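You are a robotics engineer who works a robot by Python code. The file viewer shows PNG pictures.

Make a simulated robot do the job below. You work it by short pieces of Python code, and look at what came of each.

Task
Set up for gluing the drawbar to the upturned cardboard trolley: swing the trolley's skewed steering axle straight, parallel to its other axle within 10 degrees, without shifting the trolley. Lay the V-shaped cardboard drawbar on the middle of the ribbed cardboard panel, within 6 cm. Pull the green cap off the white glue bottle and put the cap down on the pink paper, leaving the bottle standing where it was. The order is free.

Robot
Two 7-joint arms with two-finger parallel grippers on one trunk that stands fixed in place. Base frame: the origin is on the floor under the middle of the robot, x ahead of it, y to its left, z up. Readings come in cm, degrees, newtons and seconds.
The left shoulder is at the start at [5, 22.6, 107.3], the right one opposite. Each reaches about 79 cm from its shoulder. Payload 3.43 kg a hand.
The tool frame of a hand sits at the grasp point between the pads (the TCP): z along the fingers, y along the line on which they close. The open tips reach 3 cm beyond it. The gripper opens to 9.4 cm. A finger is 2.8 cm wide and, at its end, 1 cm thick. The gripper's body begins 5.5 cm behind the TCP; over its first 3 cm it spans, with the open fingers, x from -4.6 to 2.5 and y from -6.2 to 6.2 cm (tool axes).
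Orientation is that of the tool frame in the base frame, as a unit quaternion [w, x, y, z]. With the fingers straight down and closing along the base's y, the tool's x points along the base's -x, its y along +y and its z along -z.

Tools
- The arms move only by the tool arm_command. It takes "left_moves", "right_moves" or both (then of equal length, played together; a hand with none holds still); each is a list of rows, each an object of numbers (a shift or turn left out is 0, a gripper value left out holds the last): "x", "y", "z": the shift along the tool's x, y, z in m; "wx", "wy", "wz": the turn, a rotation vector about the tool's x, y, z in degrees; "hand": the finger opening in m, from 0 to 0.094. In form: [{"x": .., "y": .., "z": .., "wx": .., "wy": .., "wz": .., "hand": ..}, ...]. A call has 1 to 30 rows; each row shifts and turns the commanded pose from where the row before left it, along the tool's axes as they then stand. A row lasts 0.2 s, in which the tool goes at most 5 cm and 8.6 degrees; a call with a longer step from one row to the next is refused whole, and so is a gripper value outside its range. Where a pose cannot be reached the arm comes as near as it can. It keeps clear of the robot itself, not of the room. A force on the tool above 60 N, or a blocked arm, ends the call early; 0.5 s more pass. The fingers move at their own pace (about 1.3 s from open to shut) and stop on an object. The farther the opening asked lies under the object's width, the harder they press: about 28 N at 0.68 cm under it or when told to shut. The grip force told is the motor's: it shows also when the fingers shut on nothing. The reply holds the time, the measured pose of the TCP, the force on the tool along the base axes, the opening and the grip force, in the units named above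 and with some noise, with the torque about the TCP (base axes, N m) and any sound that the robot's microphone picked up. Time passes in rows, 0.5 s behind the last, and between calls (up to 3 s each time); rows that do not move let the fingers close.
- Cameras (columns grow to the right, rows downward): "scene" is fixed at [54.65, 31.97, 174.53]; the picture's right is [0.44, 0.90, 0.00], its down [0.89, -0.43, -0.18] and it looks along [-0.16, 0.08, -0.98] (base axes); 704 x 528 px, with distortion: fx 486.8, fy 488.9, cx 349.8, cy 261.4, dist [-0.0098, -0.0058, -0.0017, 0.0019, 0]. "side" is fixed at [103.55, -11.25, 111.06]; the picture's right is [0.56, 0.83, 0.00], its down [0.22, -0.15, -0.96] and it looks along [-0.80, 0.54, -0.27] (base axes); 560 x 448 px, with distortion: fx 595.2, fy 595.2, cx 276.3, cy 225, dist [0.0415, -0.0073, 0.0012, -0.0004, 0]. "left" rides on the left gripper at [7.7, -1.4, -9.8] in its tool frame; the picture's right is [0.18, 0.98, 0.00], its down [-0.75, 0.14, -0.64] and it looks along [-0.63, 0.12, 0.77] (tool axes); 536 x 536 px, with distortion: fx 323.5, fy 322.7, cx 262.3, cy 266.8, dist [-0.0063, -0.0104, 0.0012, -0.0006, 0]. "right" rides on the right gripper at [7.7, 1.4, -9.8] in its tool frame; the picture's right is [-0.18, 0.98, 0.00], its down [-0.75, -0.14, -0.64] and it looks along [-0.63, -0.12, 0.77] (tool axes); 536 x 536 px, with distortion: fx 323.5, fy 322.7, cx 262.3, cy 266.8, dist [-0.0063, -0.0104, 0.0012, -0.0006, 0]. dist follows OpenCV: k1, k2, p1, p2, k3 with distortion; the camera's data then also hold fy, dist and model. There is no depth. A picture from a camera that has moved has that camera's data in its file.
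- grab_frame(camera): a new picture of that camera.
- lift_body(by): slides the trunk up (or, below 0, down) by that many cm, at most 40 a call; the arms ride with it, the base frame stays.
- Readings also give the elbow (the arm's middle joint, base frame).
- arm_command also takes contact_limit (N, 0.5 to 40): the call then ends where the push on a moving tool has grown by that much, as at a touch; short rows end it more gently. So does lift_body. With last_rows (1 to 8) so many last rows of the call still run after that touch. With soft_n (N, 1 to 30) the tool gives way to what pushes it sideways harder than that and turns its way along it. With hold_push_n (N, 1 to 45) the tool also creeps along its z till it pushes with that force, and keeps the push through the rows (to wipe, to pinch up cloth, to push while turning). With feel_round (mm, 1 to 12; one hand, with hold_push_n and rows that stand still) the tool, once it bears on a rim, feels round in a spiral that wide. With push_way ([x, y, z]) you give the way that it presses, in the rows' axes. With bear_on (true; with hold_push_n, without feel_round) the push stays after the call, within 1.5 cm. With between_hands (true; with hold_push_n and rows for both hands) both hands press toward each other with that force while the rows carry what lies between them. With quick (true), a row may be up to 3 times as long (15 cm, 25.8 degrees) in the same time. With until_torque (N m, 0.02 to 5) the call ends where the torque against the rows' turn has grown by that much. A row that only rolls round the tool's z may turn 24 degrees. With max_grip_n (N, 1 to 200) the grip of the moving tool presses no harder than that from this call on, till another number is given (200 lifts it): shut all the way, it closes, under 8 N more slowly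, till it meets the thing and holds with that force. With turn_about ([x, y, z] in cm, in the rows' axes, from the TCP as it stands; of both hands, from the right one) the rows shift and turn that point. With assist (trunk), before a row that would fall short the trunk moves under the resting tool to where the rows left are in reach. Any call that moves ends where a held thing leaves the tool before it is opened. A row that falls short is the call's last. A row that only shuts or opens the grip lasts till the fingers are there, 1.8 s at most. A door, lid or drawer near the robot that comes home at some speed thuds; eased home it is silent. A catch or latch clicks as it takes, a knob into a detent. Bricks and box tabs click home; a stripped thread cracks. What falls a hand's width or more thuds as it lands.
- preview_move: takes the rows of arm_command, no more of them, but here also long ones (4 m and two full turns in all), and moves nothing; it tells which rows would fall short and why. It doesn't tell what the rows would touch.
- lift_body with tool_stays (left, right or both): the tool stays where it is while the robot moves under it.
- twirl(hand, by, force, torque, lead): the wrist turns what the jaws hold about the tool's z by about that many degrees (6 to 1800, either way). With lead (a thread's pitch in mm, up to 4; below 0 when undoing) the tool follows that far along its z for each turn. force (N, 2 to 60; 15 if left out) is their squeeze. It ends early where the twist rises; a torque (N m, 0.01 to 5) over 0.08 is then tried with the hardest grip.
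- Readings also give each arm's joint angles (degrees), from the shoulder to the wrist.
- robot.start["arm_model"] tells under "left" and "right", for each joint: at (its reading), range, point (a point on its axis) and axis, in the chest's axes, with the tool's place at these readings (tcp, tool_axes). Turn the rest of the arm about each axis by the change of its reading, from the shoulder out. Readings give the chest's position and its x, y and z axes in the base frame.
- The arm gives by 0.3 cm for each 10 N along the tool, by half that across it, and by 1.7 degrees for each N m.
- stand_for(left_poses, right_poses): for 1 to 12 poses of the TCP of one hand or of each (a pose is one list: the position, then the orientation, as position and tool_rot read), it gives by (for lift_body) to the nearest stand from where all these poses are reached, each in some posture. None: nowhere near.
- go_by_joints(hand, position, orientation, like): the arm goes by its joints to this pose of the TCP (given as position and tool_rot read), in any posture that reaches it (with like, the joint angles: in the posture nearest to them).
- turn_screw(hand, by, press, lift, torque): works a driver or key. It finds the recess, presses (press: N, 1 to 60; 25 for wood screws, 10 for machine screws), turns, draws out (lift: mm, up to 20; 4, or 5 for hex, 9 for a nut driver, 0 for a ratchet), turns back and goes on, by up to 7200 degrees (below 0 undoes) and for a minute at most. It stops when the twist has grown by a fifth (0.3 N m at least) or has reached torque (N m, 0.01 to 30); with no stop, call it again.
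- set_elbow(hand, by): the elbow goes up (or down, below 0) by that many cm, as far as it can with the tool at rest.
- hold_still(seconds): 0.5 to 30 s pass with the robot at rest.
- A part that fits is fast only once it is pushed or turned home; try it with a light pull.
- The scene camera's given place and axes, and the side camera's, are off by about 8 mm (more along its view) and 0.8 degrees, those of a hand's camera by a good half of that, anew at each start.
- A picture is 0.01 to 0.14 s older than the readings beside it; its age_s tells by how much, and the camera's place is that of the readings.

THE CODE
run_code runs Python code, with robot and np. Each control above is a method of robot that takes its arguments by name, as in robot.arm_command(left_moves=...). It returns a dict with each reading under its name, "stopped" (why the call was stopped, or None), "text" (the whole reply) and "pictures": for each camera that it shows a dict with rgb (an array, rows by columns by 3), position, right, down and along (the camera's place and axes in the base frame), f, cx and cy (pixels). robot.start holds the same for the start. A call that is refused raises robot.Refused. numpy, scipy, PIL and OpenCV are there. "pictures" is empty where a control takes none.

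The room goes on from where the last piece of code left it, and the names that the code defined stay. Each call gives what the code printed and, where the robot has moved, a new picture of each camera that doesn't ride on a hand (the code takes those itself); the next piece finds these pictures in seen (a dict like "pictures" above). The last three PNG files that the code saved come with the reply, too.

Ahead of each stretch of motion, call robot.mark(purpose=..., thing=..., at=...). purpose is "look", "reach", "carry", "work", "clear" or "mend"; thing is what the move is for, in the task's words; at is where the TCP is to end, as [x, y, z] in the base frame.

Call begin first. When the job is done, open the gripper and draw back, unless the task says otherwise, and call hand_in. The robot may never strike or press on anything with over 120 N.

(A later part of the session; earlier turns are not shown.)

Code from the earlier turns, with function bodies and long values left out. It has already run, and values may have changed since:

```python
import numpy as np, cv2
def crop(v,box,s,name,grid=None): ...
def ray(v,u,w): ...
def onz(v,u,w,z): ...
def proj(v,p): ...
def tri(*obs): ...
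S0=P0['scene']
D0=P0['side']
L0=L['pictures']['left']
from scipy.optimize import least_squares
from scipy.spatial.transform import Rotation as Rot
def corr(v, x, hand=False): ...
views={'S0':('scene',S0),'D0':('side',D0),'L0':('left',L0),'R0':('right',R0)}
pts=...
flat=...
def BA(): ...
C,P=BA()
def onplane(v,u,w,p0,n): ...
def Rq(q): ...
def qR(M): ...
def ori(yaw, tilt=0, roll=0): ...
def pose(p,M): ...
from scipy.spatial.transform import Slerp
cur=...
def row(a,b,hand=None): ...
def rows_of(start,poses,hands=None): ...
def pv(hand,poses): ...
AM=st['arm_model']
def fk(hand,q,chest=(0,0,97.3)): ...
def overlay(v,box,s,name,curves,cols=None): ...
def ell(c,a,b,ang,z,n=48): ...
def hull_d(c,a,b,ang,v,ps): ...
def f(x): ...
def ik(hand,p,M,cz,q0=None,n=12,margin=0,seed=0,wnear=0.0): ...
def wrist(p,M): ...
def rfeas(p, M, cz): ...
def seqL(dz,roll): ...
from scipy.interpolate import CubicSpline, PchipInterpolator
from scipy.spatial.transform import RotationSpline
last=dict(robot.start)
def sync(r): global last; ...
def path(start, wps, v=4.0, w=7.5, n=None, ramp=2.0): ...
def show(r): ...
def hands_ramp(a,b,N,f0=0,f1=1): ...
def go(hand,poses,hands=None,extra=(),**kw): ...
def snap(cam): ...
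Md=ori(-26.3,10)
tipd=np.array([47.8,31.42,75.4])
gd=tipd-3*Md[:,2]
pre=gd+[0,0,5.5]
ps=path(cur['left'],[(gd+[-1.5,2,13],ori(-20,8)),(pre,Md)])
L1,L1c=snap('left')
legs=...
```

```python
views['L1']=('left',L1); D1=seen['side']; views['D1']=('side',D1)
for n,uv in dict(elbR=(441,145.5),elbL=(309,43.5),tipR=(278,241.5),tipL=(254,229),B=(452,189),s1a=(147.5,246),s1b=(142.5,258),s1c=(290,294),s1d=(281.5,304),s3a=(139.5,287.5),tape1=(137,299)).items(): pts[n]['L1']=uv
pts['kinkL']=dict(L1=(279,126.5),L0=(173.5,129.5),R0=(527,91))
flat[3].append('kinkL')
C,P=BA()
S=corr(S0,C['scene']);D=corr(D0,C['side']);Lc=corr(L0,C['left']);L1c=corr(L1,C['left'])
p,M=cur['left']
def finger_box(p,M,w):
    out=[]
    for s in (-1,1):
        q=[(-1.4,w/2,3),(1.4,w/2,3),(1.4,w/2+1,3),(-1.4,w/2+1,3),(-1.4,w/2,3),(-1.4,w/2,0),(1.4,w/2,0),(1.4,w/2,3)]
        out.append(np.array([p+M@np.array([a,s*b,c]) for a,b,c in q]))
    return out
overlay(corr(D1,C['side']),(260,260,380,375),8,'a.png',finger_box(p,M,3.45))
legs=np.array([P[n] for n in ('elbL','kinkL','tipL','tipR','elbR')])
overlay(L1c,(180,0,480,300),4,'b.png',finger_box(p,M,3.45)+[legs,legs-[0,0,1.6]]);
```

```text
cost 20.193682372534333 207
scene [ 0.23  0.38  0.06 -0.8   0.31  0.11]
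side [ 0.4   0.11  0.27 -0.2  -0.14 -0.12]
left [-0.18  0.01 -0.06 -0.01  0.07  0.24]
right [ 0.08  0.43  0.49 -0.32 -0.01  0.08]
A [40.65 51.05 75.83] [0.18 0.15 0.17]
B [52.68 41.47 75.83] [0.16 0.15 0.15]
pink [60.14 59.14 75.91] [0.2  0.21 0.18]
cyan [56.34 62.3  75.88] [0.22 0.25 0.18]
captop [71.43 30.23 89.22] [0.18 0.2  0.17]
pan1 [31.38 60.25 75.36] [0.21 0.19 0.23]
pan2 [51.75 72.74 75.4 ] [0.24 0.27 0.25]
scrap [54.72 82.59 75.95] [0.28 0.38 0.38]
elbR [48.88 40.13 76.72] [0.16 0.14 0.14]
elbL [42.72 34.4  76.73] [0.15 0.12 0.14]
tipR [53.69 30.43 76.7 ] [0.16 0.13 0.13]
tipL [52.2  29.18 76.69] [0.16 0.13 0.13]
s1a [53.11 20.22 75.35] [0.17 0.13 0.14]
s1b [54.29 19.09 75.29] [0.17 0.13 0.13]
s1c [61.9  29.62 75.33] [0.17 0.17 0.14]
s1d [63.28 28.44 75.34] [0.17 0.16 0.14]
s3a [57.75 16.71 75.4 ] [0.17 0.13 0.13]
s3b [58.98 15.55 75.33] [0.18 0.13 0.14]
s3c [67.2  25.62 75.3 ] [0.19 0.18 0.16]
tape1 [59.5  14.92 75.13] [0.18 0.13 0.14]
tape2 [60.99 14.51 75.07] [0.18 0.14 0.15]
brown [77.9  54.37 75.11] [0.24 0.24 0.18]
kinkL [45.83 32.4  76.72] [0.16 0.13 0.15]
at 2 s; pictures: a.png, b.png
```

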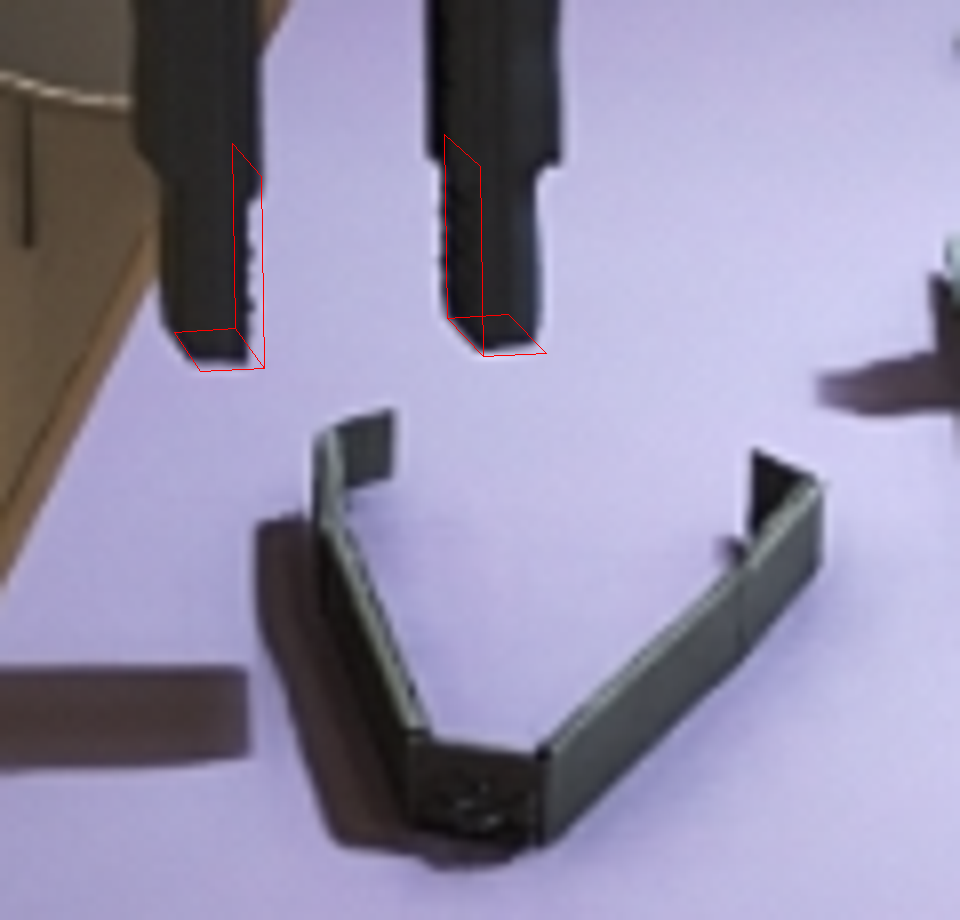

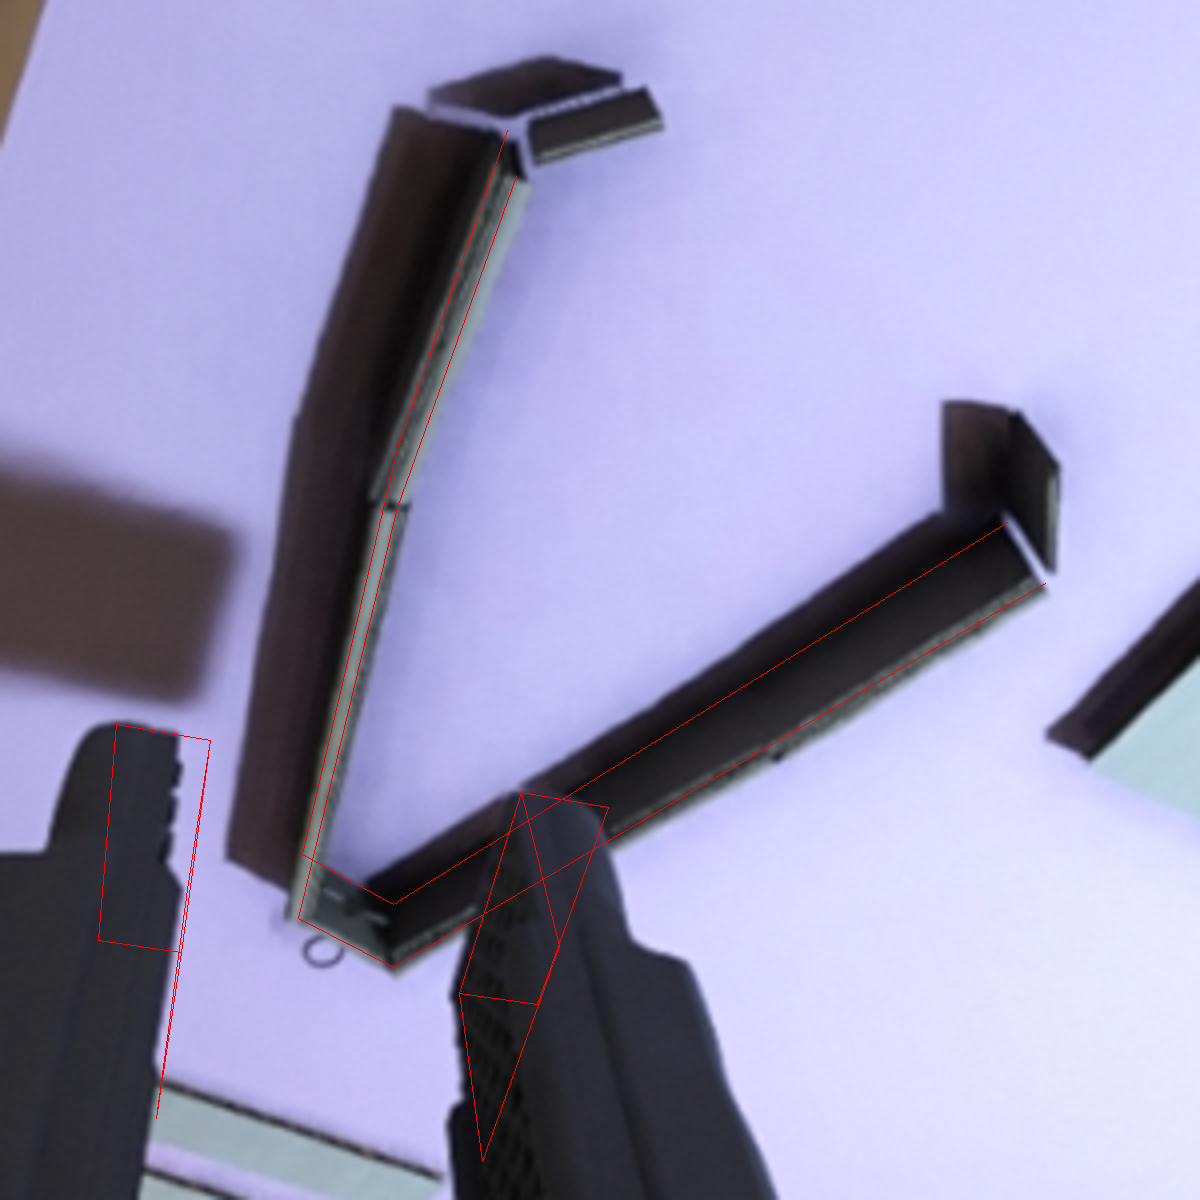

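```python
Md=ori(-26.7,10)
tipd=np.array([48.12,31.33,75.55]);gd=tipd-3*Md[:,2]
robot.mark(purpose='reach',thing='V-shaped cardboard drawbar',at=[float(a) for a in gd])
ps=path(cur['left'],[(gd,Md)],v=2.0,ramp=1.5)
r=go('left',ps,hands_ramp(0.034,0.02,len(ps)),extra=[dict(hand=0.0)],max_grip_n=12)
print(r['text'])
L2,L2c=snap('left')
crop(L2,(130,0,536,330),3,'a.png');crop(robot.grab_frame(camera='side')['pictures']['side'],(260,280,400,390),7,'b.png');
```

```text
left [47.51, 31.67, 78.4] z [ 0.15  -0.073 -0.986] yaw_y -27.1 F [0.0, 0.4, -0.2] T [0.03, -0.02, 0.01] w 0.34 g 14.5 q [-63.0, 131.4, 31.1, 98.0, 104.0, -41.8, 8.8] el [24.35, 44.52, 115.16]
right [40.67, 5.63, 103.55] z [ 0.  0. -1.] yaw_y 0.1 F [-0.6, 0.5, 0.1] T [0.04, 0.01, -0.01] w 9.41 g 0.1 q [101.7, 2.5, -75.5, 81.6, -80.2, 106.3, -98.1] el [34.48, -21.95, 113.89]
t 5.0 stopped None chest [-0.01, 0.03, 107.24] {}
t: 5.0
left_position: [47.51, 31.67, 78.4]
left_tool_rot: [0.082, 0.234, 0.969, -0.018]
left_wrist_force: [0.0, 0.4, -0.2]
left_wrist_torque: [0.03, -0.02, 0.01]
left_grip_width: 0.34
left_finger_force: 14.5
left_joint angles: [-63.0, 131.4, 31.1, 98.0, 104.0, -41.8, 8.8]
left_elbow: [24.35, 44.52, 115.16]
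right_position: [40.67, 5.63, 103.55]
right_tool_rot: [0.0, -0.001, 1.0, 0.0]
right_wrist_force: [-0.6, 0.5, 0.1]
right_wrist_torque: [0.04, 0.01, -0.01]
right_grip_width: 9.41
right_finger_force: 0.1
right_joint angles: [101.7, 2.5, -75.5, 81.6, -80.2, 106.3, -98.1]
right_elbow: [34.48, -21.95, 113.89]
left joints allow a turn about the tool's z of: [180.0, -170.0]
trunk travel left (down, up): [-10.0, 16.7]
chest position: [-0.01, 0.03, 107.24]
chest axes: [[1.0, 0.0, 0.0], [0.0, 1.0, 0.0], [0.0, 0.0, 1.0]]
at 5 s; pictures: scene, side, a.png, b.png
```

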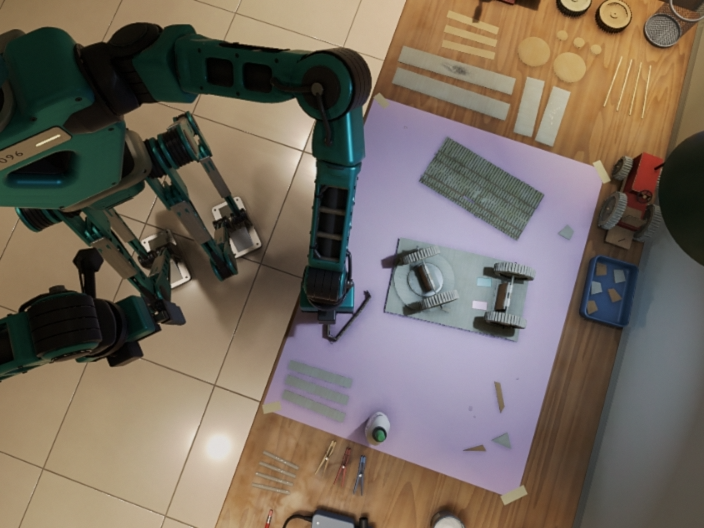

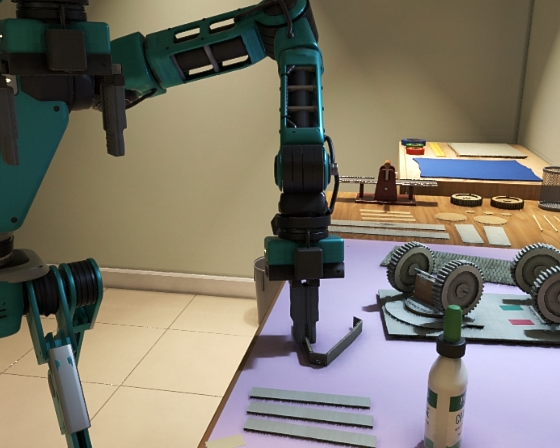

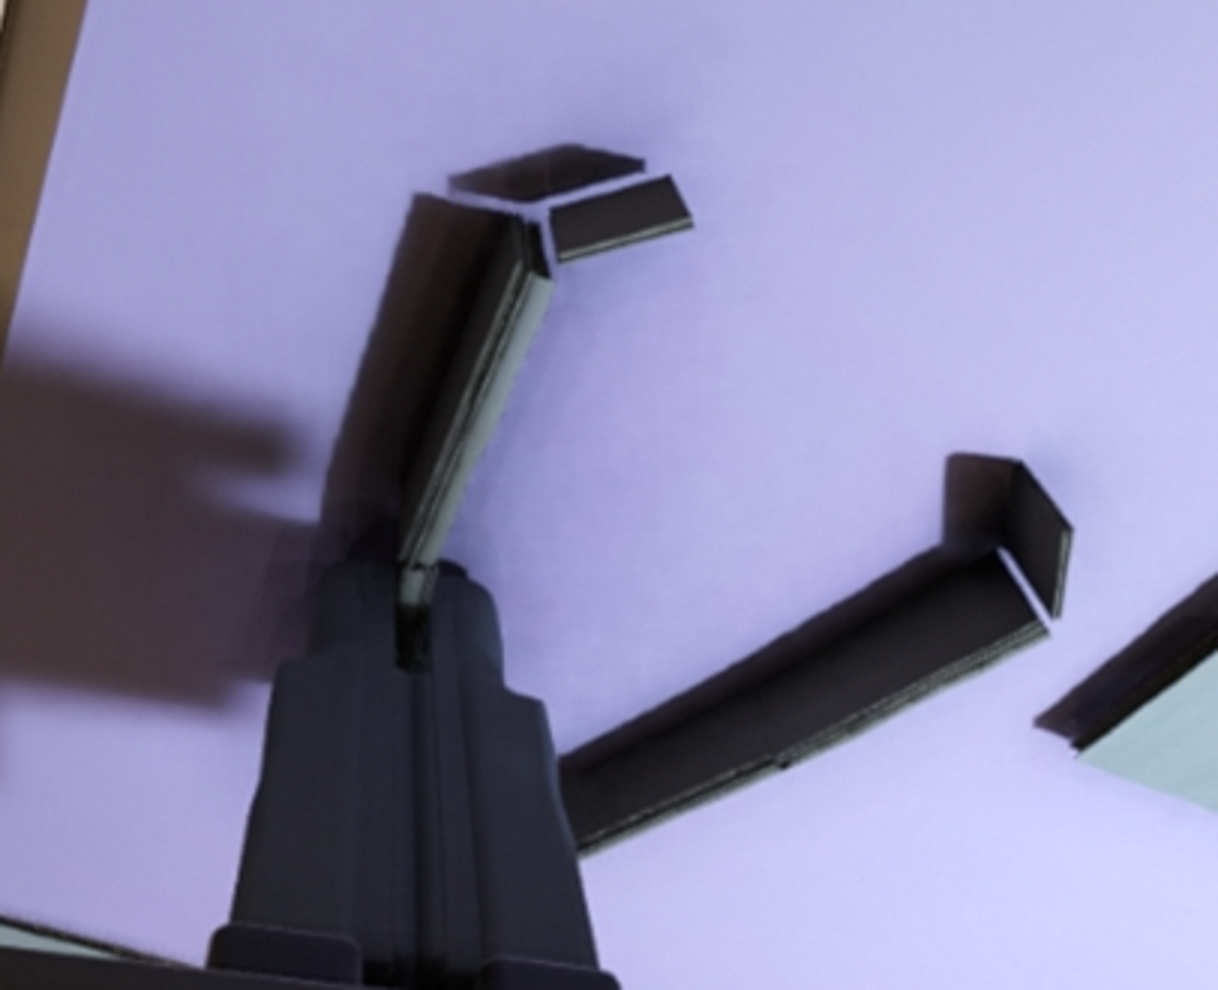

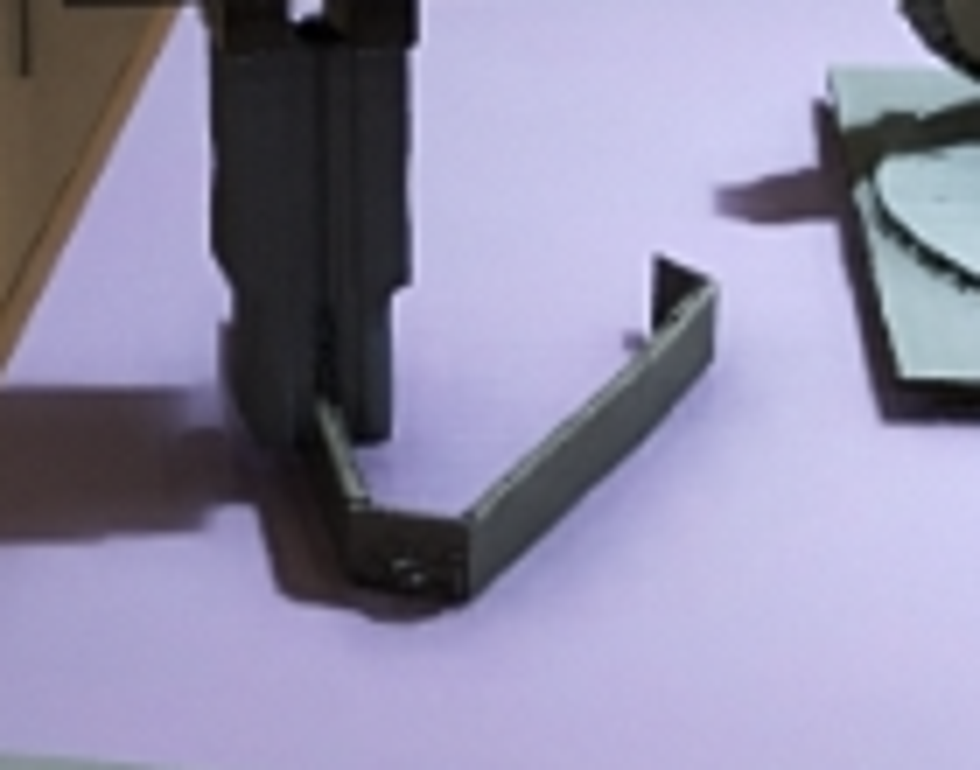

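```python
pc=np.array([onz(S,*uv,75.38) for uv in [(418.5,180.5),(516.5,239.5),(543.8,194.3),(446.8,136)]]);pcen=pc.mean(0);print(pc.round(2),pcen)
def Rz(a): return Rot.from_euler('z',a,degrees=True).as_matrix()
p0,M0=cur['left'];dcen=np.array([48.95,33.8,0])
rot=77.5
Mp=Rz(rot)@M0
gp=np.array([*(pcen[:2]+(Rz(rot)@(p0-dcen))[:2]),p0[2]+0.3]);print(gp)
wps=[(p0+[-0.6,0.6,4.5],Rz(3)@M0),([40.5,40,87.5],Rz(20)@M0),([35.5,54,88],Rz(48)@M0),(gp+[-1.0,-2.2,5],Rz(rot-3)@M0),(gp+[0,0,1.0],Mp)]
ps=path(cur['left'],wps,v=4,w=7);print(len(ps))
later=[(gp,Mp),(gp+[-1,-2,10],ori(40,8)),([50.6,51.6,91],ori(-6,0)),([50.6,51.6,82],ori(-6,0)),([50.6,51.6,82],ori(-39.5,0)),([50.6,51.6,91],ori(-39.5,0)),([63.5,25.4,84],ori(31,70,180)),([70.6,29.7,80.3],ori(31,70,180)),([68,29,84],ori(25,70,180)),([51,24,84],ori(-40,70,180))]
print(pv('left',ps+later)['text'])
```

```text
[[31.43 60.27 75.38]
 [51.65 72.78 75.38]
 [45.68 82.71 75.38]
 [25.25 70.3  75.38]] [38.50242759 71.51452297 75.38      ]
[40.27026504 69.64764034 78.7       ]
16
every row is in reach
at 5 s; pictures: scene, side
```

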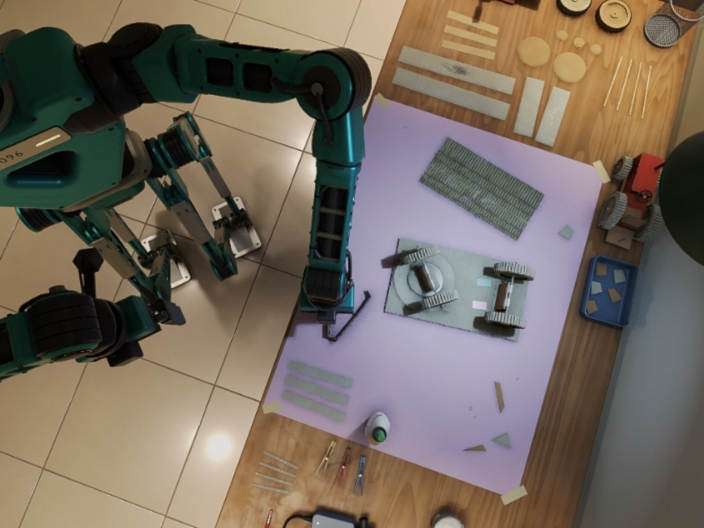

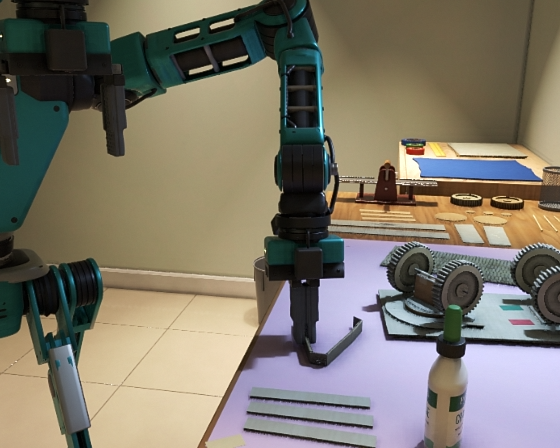

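```python
def wheel_pts(c,ang,r=3.9,t=1.0):
    a=np.array([np.cos(np.radians(ang)),np.sin(np.radians(ang)),0]);b=np.array([-a[1],a[0],0]);o=[]
    for s in (-t,t):
        for rr in (r,r/2):
            for th in np.linspace(0,2*np.pi,24,endpoint=False): o.append(np.array(c)+s*a+rr*(np.cos(th)*b+np.sin(th)*np.array([0,0,1])))
    o+= [np.array(c)+2*a,np.array(c)-2*a]
    return np.array(o)
WH=np.vstack([wheel_pts([46.4,52.1,81.3],-5.6),wheel_pts([55.2,51.2,81.3],-5.6),wheel_pts([57,67.2,81.3],-39.5),wheel_pts([64.2,61.1,81.3],-39.5)])
db=np.array([P[n] for n in ('elbL','kinkL','tipL','tipR','elbR')]);db=np.vstack([np.linspace(db[i],db[i+1],6) for i in range(4)])-[0,0,1.6]
dbl=(db-p0)@M0
cl=[np.linalg.norm((p+dbl@M.T)[:,None]-WH[None],axis=2).min() for p,M in ps];print(np.round(cl,1))
if min(cl)>3:
    robot.mark(purpose='carry',thing='V-shaped cardboard drawbar',at=[float(a) for a in gp])
    r=go('left',ps)
    L3,L3c=snap('left');crop(L3,(0,0,536,400),2,'a.png')
    crop(robot.grab_frame(camera='side')['pictures']['side'],(360,180,560,320),5,'b.png');
```

```text
[ 9.2  7.9  5.9  4.4  4.9  4.   2.2  3.5  4.9  5.8  7.5  9.9 11.6 12.8
 13.4 13.5]
at 5 s; pictures: none, as the robot has not moved
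```

```python
wps=[(p0+[-1.0,0.4,4.5],Rz(3)@M0),([38.5,39,88],Rz(20)@M0),([34,54,88.5],Rz(50)@M0),(gp+[-1.2,-2.2,5],Rz(rot-3)@M0),(gp+[0,0,1.0],Mp)]
ps=path(cur['left'],wps,v=4,w=7)
cl=[np.linalg.norm((p+dbl@M.T)[:,None]-WH[None],axis=2).min() for p,M in ps];print(np.round(cl,1))
t=pv('left',ps+later)['text'];print(t)
if min(cl)>3 and t.startswith('every'):
    robot.mark(purpose='carry',thing='V-shaped cardboard drawbar',at=[float(a) for a in gp])
    r=go('left',ps)
    L3,L3c=snap('left');crop(L3,(0,0,536,400),2,'a.png')
    crop(robot.grab_frame(camera='side')['pictures']['side'],(360,180,560,320),5,'b.png');
```

```text
[ 9.2  7.9  6.5  5.9  6.9  6.1  4.2  4.8  6.3  7.2  8.5 10.5 11.9 12.9
 13.4 13.5]
every row is in reach
left [40.25, 69.68, 79.78] z [ 0.108  0.13  -0.986] yaw_y 50.2 F [0.6, -0.3, 0.6] T [0.0, -0.02, 0.0] w 0.34 g 12.1 q [36.0, 65.0, -13.5, 47.5, 55.5, -84.5, 17.6] el [14.58, 49.98, 97.55]
right [40.68, 5.62, 103.55] z [ 0.  0. -1.] yaw_y -0.0 F [0.8, 0.2, -1.0] T [-0.04, 0.02, -0.02] w 9.41 g 0.0 q [101.7, 2.6, -75.6, 81.6, -80.2, 106.2, -98.1] el [34.59, -22.09, 114.1]
t 9.0 stopped None chest [-0.01, 0.03, 107.29] {}
at 9 s; pictures: scene, side, a.png, b.png
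```

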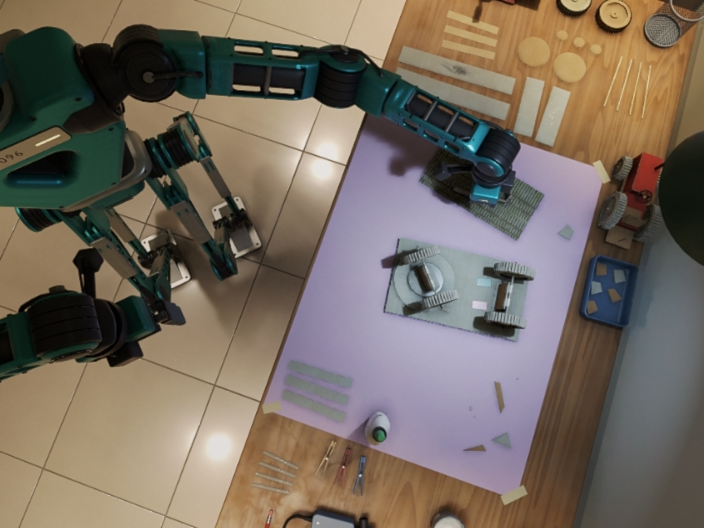

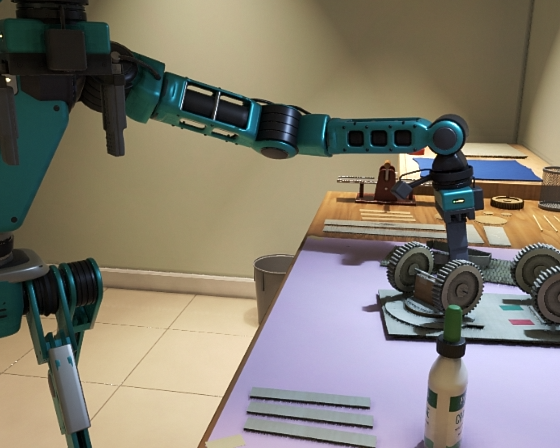

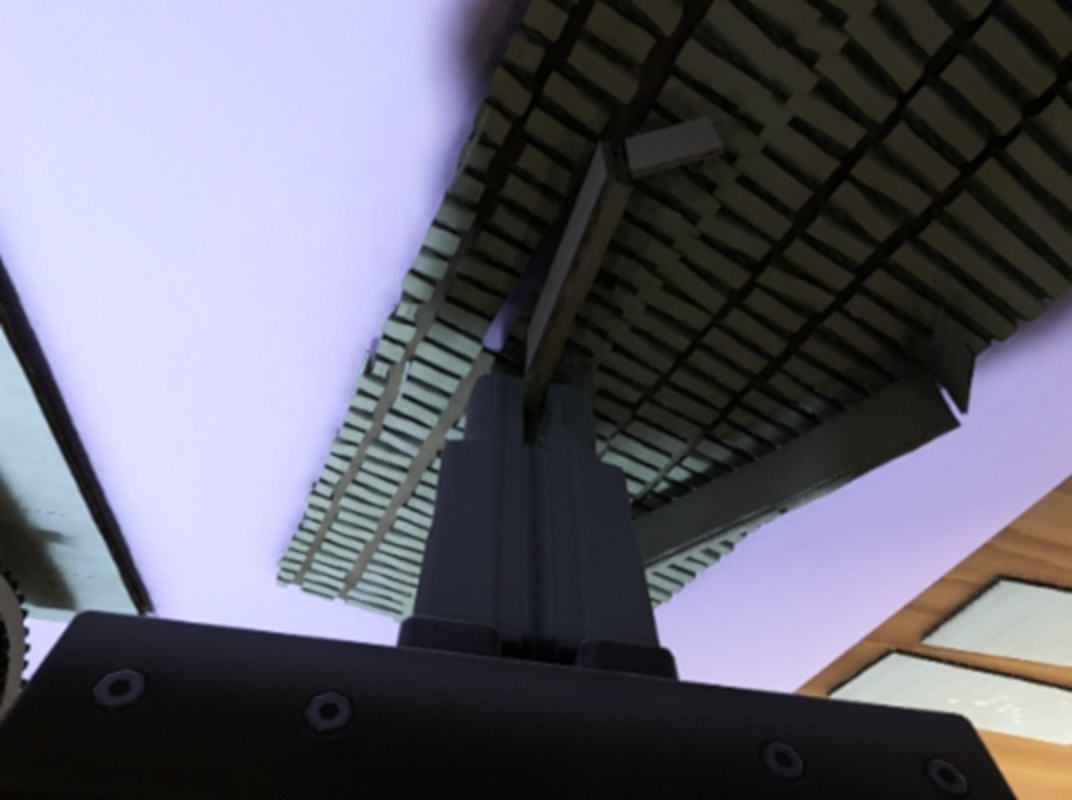

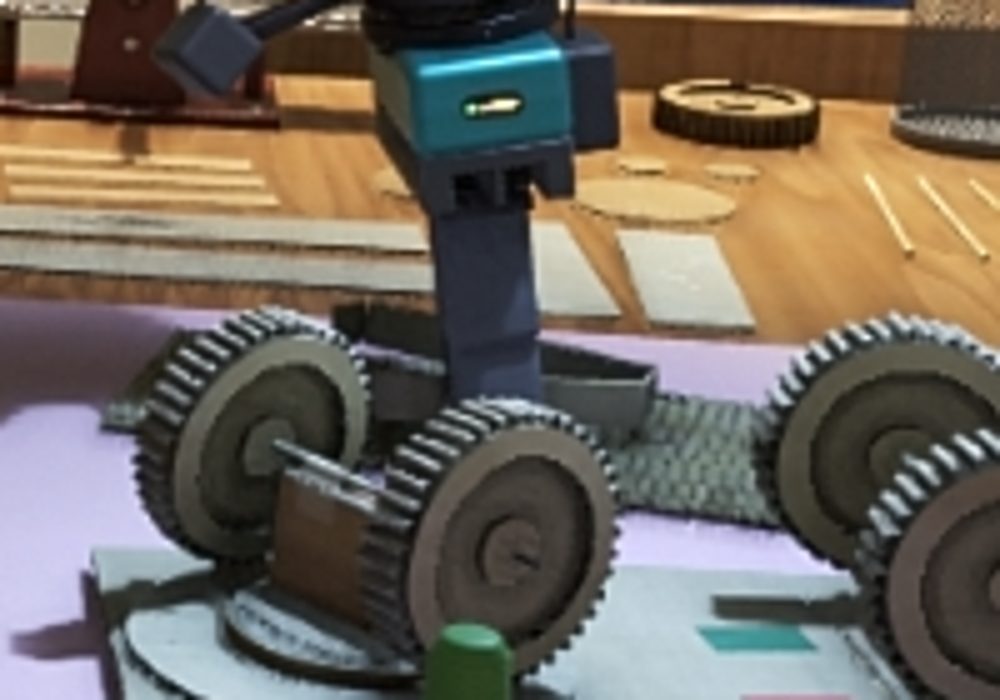

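```python
p,M=cur['left']
ps=[(p+[0,0,-d],M) for d in (0.45,0.8,1.05,1.25,1.4)]
r=go('left',ps,contact_limit=2.5)
L4,L4c=snap('left');
im=L4['rgb'].astype(float);im=(255*(im/255)**0.6).astype(np.uint8);crop(dict(rgb=im),(130,0,536,330),3,'a.png')
```

```text
left [40.25, 69.71, 78.94] z [ 0.104  0.129 -0.986] yaw_y 50.8 F [-0.6, -0.1, 0.3] T [0.03, -0.03, 0.03] w 0.34 g 11.5 q [35.7, 64.4, -13.5, 46.7, 55.2, -83.5, 17.8] el [14.49, 49.85, 97.2]
right [40.66, 5.62, 103.54] z [ 0.  0. -1.] yaw_y 0.1 F [0.4, 0.3, 0.1] T [-0.01, 0.01, -0.02] w 9.41 g 0.1 q [101.7, 2.6, -75.6, 81.6, -80.2, 106.2, -98.1] el [34.59, -22.09, 114.1]
t 10.3 stopped stopped in row 4 (left hand): the force on the tool changed by as much as was asked; the commanded pose now lies on the row's line, as far along as the tool got chest [-0.01, 0.03, 107.29] {}
at 10 s; pictures: scene, side, a.png
```

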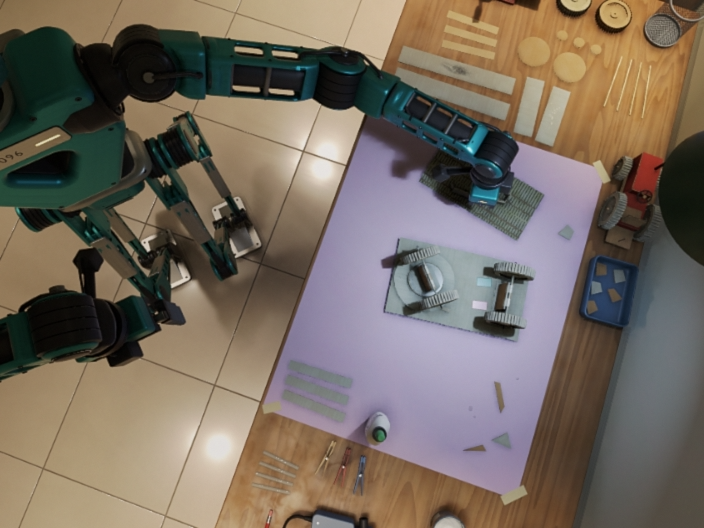

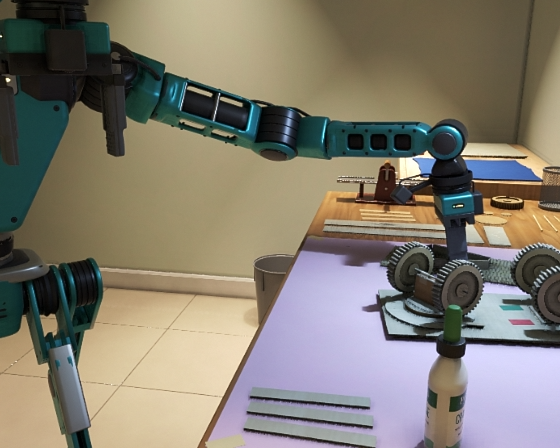

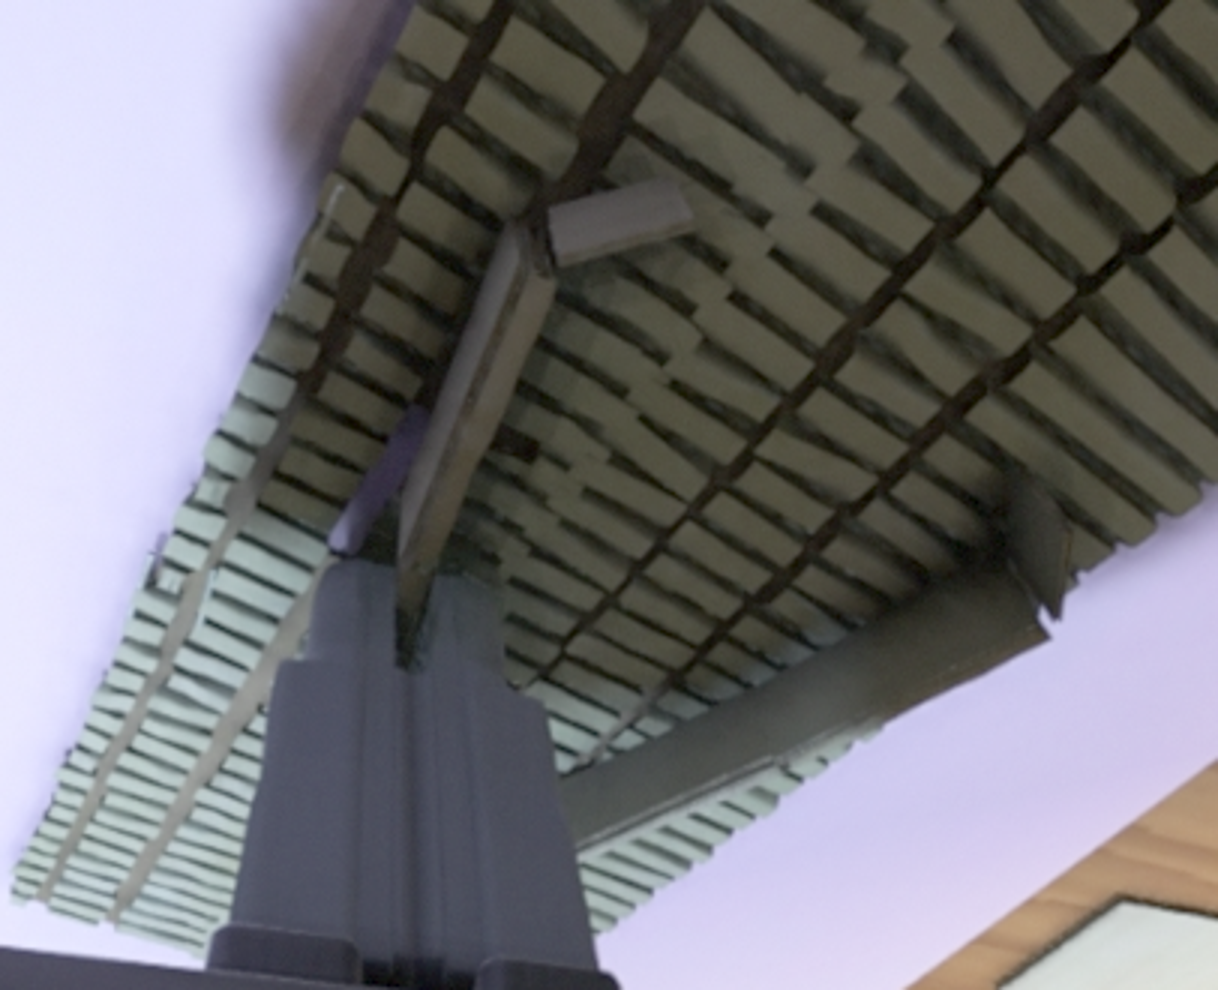

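```python
piv=onz(S,424.7,279.3,76.9);print('disc',piv)
for n,uv in dict(a=(416.8,246),b=(441.3,307),c=(515.5,262),d=(503,327.5),e=(512.7,275.5),f=(506.3,311),g=(422.3,260.5),h=(435.5,293.5)).items(): print(n,onz(S,*uv,81.4).round(2))
p,M=cur['left']
robot.mark(purpose='clear',thing='V-shaped cardboard drawbar',at=[float(a) for a in p+[0,0,4]])
ps1=[(p,M)]+path((p,M),[(p+[0.1,-0.2,4.0],M),([44,62,90.5],ori(28,6)),([49,54.5,91.5],ori(2,1)),([50.7,51.6,89.5],ori(-5.6,0))],v=4,w=7)
hs=[0.02,0.022,0.025]+[0.04]*(len(ps1)-3)
def tips(p,M,w): return np.array([p+M@np.array([a,b*(w/2+c),z]) for a in (-1.4,1.4) for b in (-1,1) for c in (0,1.2) for z in (3,1)])
print(np.round([np.linalg.norm(tips(p,M,4)[:,None]-WH[None],axis=2).min() for p,M in ps1],1))
print(pv('left',ps1+later[3:])['text'])
r=go('left',ps1[:1],hs[:1])
robot.mark(purpose='reach',thing="trolley's steering axle",at=[50.7,51.6,82.0])
r=go('left',ps1[1:],hs[1:])
L5,L5c=snap('left');crop(L5,(100,0,536,340),3,'a.png',20)
S5,S5c=snap('scene');crop(S5,(400,120,600,260),6,'b.png')
```

```text
disc [50.7315886  51.49029917 76.9       ]
a [44.48 52.2  81.4 ]
b [57.03 51.   81.4 ]
c [55.65 67.97 81.4 ]
d [65.6  59.73 81.4 ]
e [57.72 66.2  81.4 ]
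f [63.14 61.8  81.4 ]
g [47.48 51.85 81.4 ]
h [54.27 51.2  81.4 ]
[11.1 10.9 10.6  9.6  7.7  6.1  4.9  4.   3.6  3.4  3.3  2.6  2.6]
every row is in reach
left [40.25, 69.71, 78.94] z [ 0.104  0.129 -0.986] yaw_y 50.8 F [0.2, 0.2, 1.0] T [0.0, -0.03, 0.0] w 2.01 g 0.0 q [35.6, 64.4, -13.5, 46.8, 55.2, -83.5, 17.8] el [14.49, 49.85, 97.2]
right [40.67, 5.63, 103.55] z [ 0.  0. -1.] yaw_y 0.1 F [0.0, 0.6, 0.1] T [-0.01, 0.02, -0.01] w 9.41 g 0.1 q [101.7, 2.6, -75.6, 81.6, -80.2, 106.2, -98.1] el [34.59, -22.09, 114.1]
t 10.8 stopped None chest [-0.01, 0.03, 107.29] {}
left [50.54, 51.42, 89.59] z [ 0.     0.002 -1.   ] yaw_y -5.7 F [1.1, 0.4, 1.2] T [0.0, 0.0, -0.02] w 4.02 g 0.0 q [61.0, 51.2, -28.3, 59.5, 52.9, -110.7, -14.3] el [23.24, 45.73, 99.66]
right [40.67, 5.63, 103.54] z [ 0.  0. -1.] yaw_y 0.1 F [0.2, 0.2, -0.5] T [-0.03, 0.0, -0.03] w 9.41 g 0.0 q [101.7, 2.6, -75.6, 81.6, -80.2, 106.2, -98.1] el [34.59, -22.09, 114.1]
t 13.6 stopped None chest [-0.0, 0.03, 107.29] {}
at 14 s; pictures: scene, side, a.png, b.png
```

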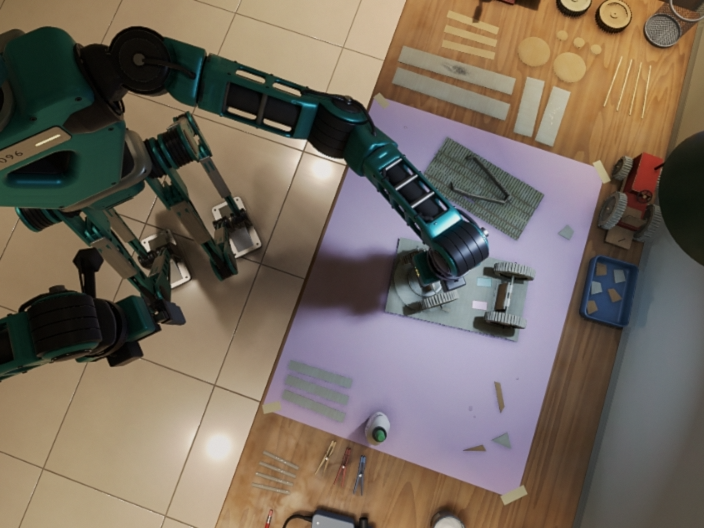

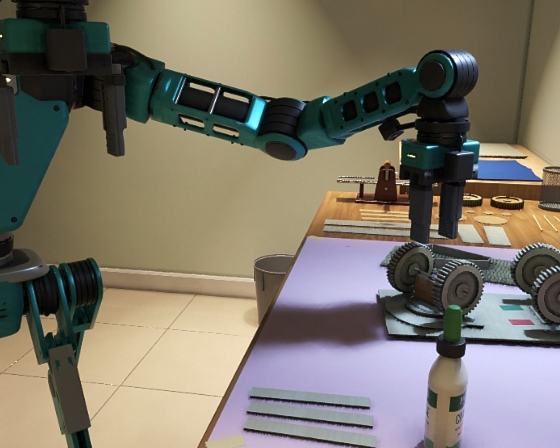

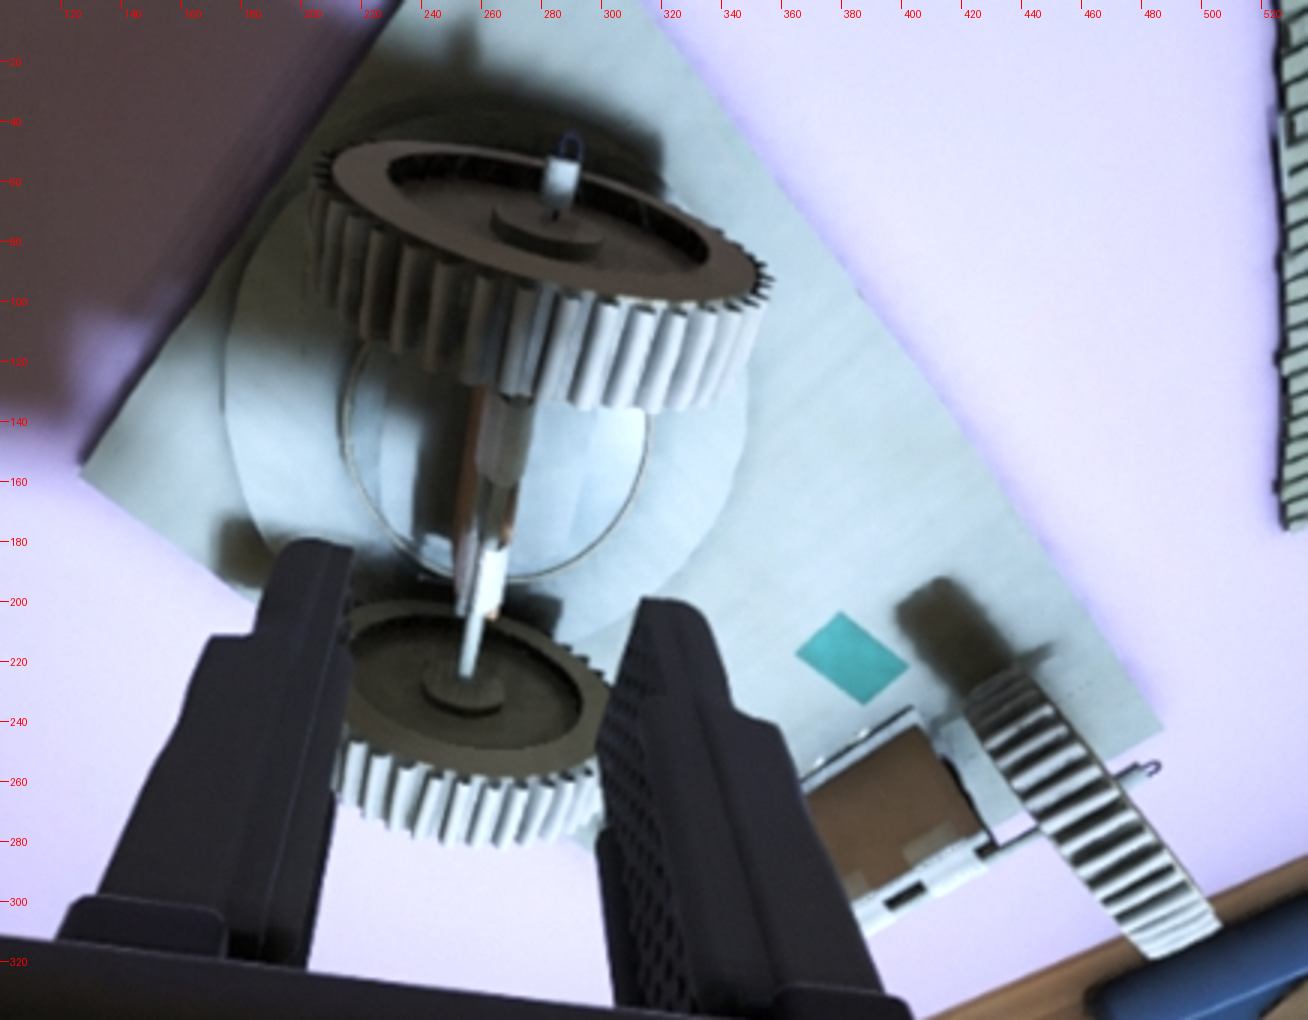

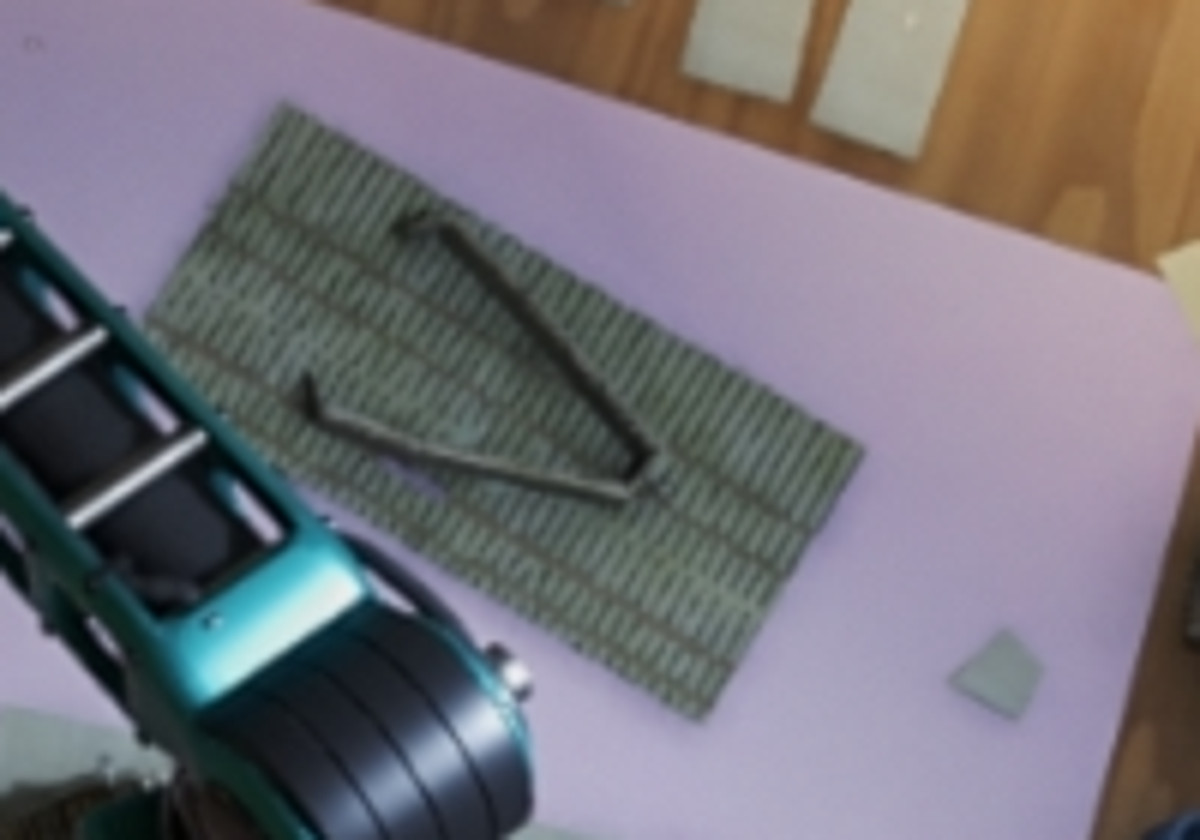

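```python
views['L5']=('left',L5)
pts['B']['L5']=(126.3,157.7);pts['cyan']['L5']=(383.5,218.7);pts['pan2']['L5']=(528,176)
pts['Cc']=dict(L5=(487,242),);del pts['Cc']
pts['hub2']=dict(L5=(255.3,224.5),L0=(311,235.5))
pts['end1']=dict(L5=(290.3,44),S0=(416.8,245.7),L0=(344,163.5))
pts['rend']=dict(L5=(485.5,254.5),S0=(515.5,262))
C,P=BA()
S=corr(S0,C['scene']);D=corr(D0,C['side']);Lc=corr(L0,C['left']);L5c=corr(L5,C['left'])
rim=[(214,140),(217.5,123),(216.5,158),(227,177),(270,193),(290,187),(305,174),(314,158),(316,140)]
def circ(q):
    s=least_squares(lambda x:np.linalg.norm(q[:,:2]-x[:2],axis=1)-x[2],[50,51,3]);return s.x.round(2),np.abs(s.fun).max().round(2)
for z in (76.5,77,77.5): print(z,circ(np.array([onz(L5c,*uv,z) for uv in rim])),onz(S,424.7,279.3,z).round(2))
zr=P['hub2'][2]
for n,uv in dict(rod1=(257.8,206),rod2=(255.3,224.5),br_near=(269.5,133),br_far=(262,204),brL=(253,204),brR=(267,203.5),end=(287.5,53),r1=(480,256),r2=(447,275.5),r3=(428,285),r4=(390,305)).items(): print(n,onz(L5c,*uv,zr).round(2))
crop(L5,(220,110,320,240),9,'a.png',10)
```

```text
cost 24.72712466520749 227
scene [ 0.18  0.43  0.11 -0.78  0.33  0.12]
side [ 0.39  0.12  0.27 -0.19 -0.14 -0.1 ]
left [-0.19  0.05 -0.05  0.04  0.07  0.24]
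right [ 0.08  0.44  0.52 -0.3  -0.01  0.1 ]
A [40.66 51.04 75.84] [0.15 0.13 0.16]
B [52.73 41.46 75.84] [0.15 0.11 0.13]
pink [60.14 59.12 75.91] [0.17 0.17 0.16]
cyan [56.4  62.19 75.9 ] [0.15 0.14 0.16]
captop [71.44 30.22 89.22] [0.17 0.18 0.16]
pan1 [31.38 60.24 75.37] [0.16 0.15 0.21]
pan2 [51.79 72.72 75.41] [0.16 0.22 0.23]
scrap [54.72 82.57 75.95] [0.23 0.34 0.38]
elbR [48.9  40.12 76.73] [0.14 0.12 0.13]
elbL [42.74 34.39 76.73] [0.13 0.11 0.13]
tipR [53.7  30.41 76.71] [0.15 0.12 0.12]
tipL [52.21 29.16 76.7 ] [0.15 0.12 0.12]
s1a [53.11 20.21 75.36] [0.16 0.12 0.13]
s1b [54.3  19.08 75.29] [0.16 0.12 0.13]
s1c [61.9  29.6  75.34] [0.17 0.15 0.13]
s1d [63.29 28.42 75.34] [0.16 0.14 0.13]
s3a [57.76 16.71 75.41] [0.17 0.12 0.13]
s3b [58.98 15.54 75.33] [0.17 0.12 0.13]
s3c [67.2  25.61 75.3 ] [0.18 0.17 0.15]
tape1 [59.5  14.91 75.13] [0.18 0.12 0.13]
tape2 [60.99 14.51 75.07] [0.18 0.13 0.14]
brown [77.9  54.35 75.11] [0.21 0.2  0.17]
kinkL [45.84 32.38 76.73] [0.14 0.11 0.14]
hub2 [54.65 51.21 80.96] [0.32 0.12 0.44]
end1 [44.35 52.09 81.56] [0.14 0.11 0.36]
rend [55.69 68.   81.14] [0.18 0.23 0.24]
76.5 (array([50.98, 51.6 ,  3.61]), np.float64(0.02)) [50.73 51.54 76.5 ]
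77 (array([50.8 , 51.58,  3.53]), np.float64(0.02)) [50.75 51.44 77.  ]
77.5 (array([50.62, 51.55,  3.45]), np.float64(0.02)) [50.77 51.34 77.5 ]
rod1 [53.21 51.27 80.96]
rod2 [54.62 51.2  80.96]
br_near [48.58 51.57 80.96]
br_far [53.04 51.52 80.96]
brL [53.09 50.95 80.96]
brR [52.98 51.84 80.96]
end [44.76 52.07 80.96]
r1 [55.99 67.83 80.96]
r2 [58.05 66.25 80.96]
r3 [59.14 65.19 80.96]
r4 [61.62 62.95 80.96]
at 14 s; pictures: a.png
```

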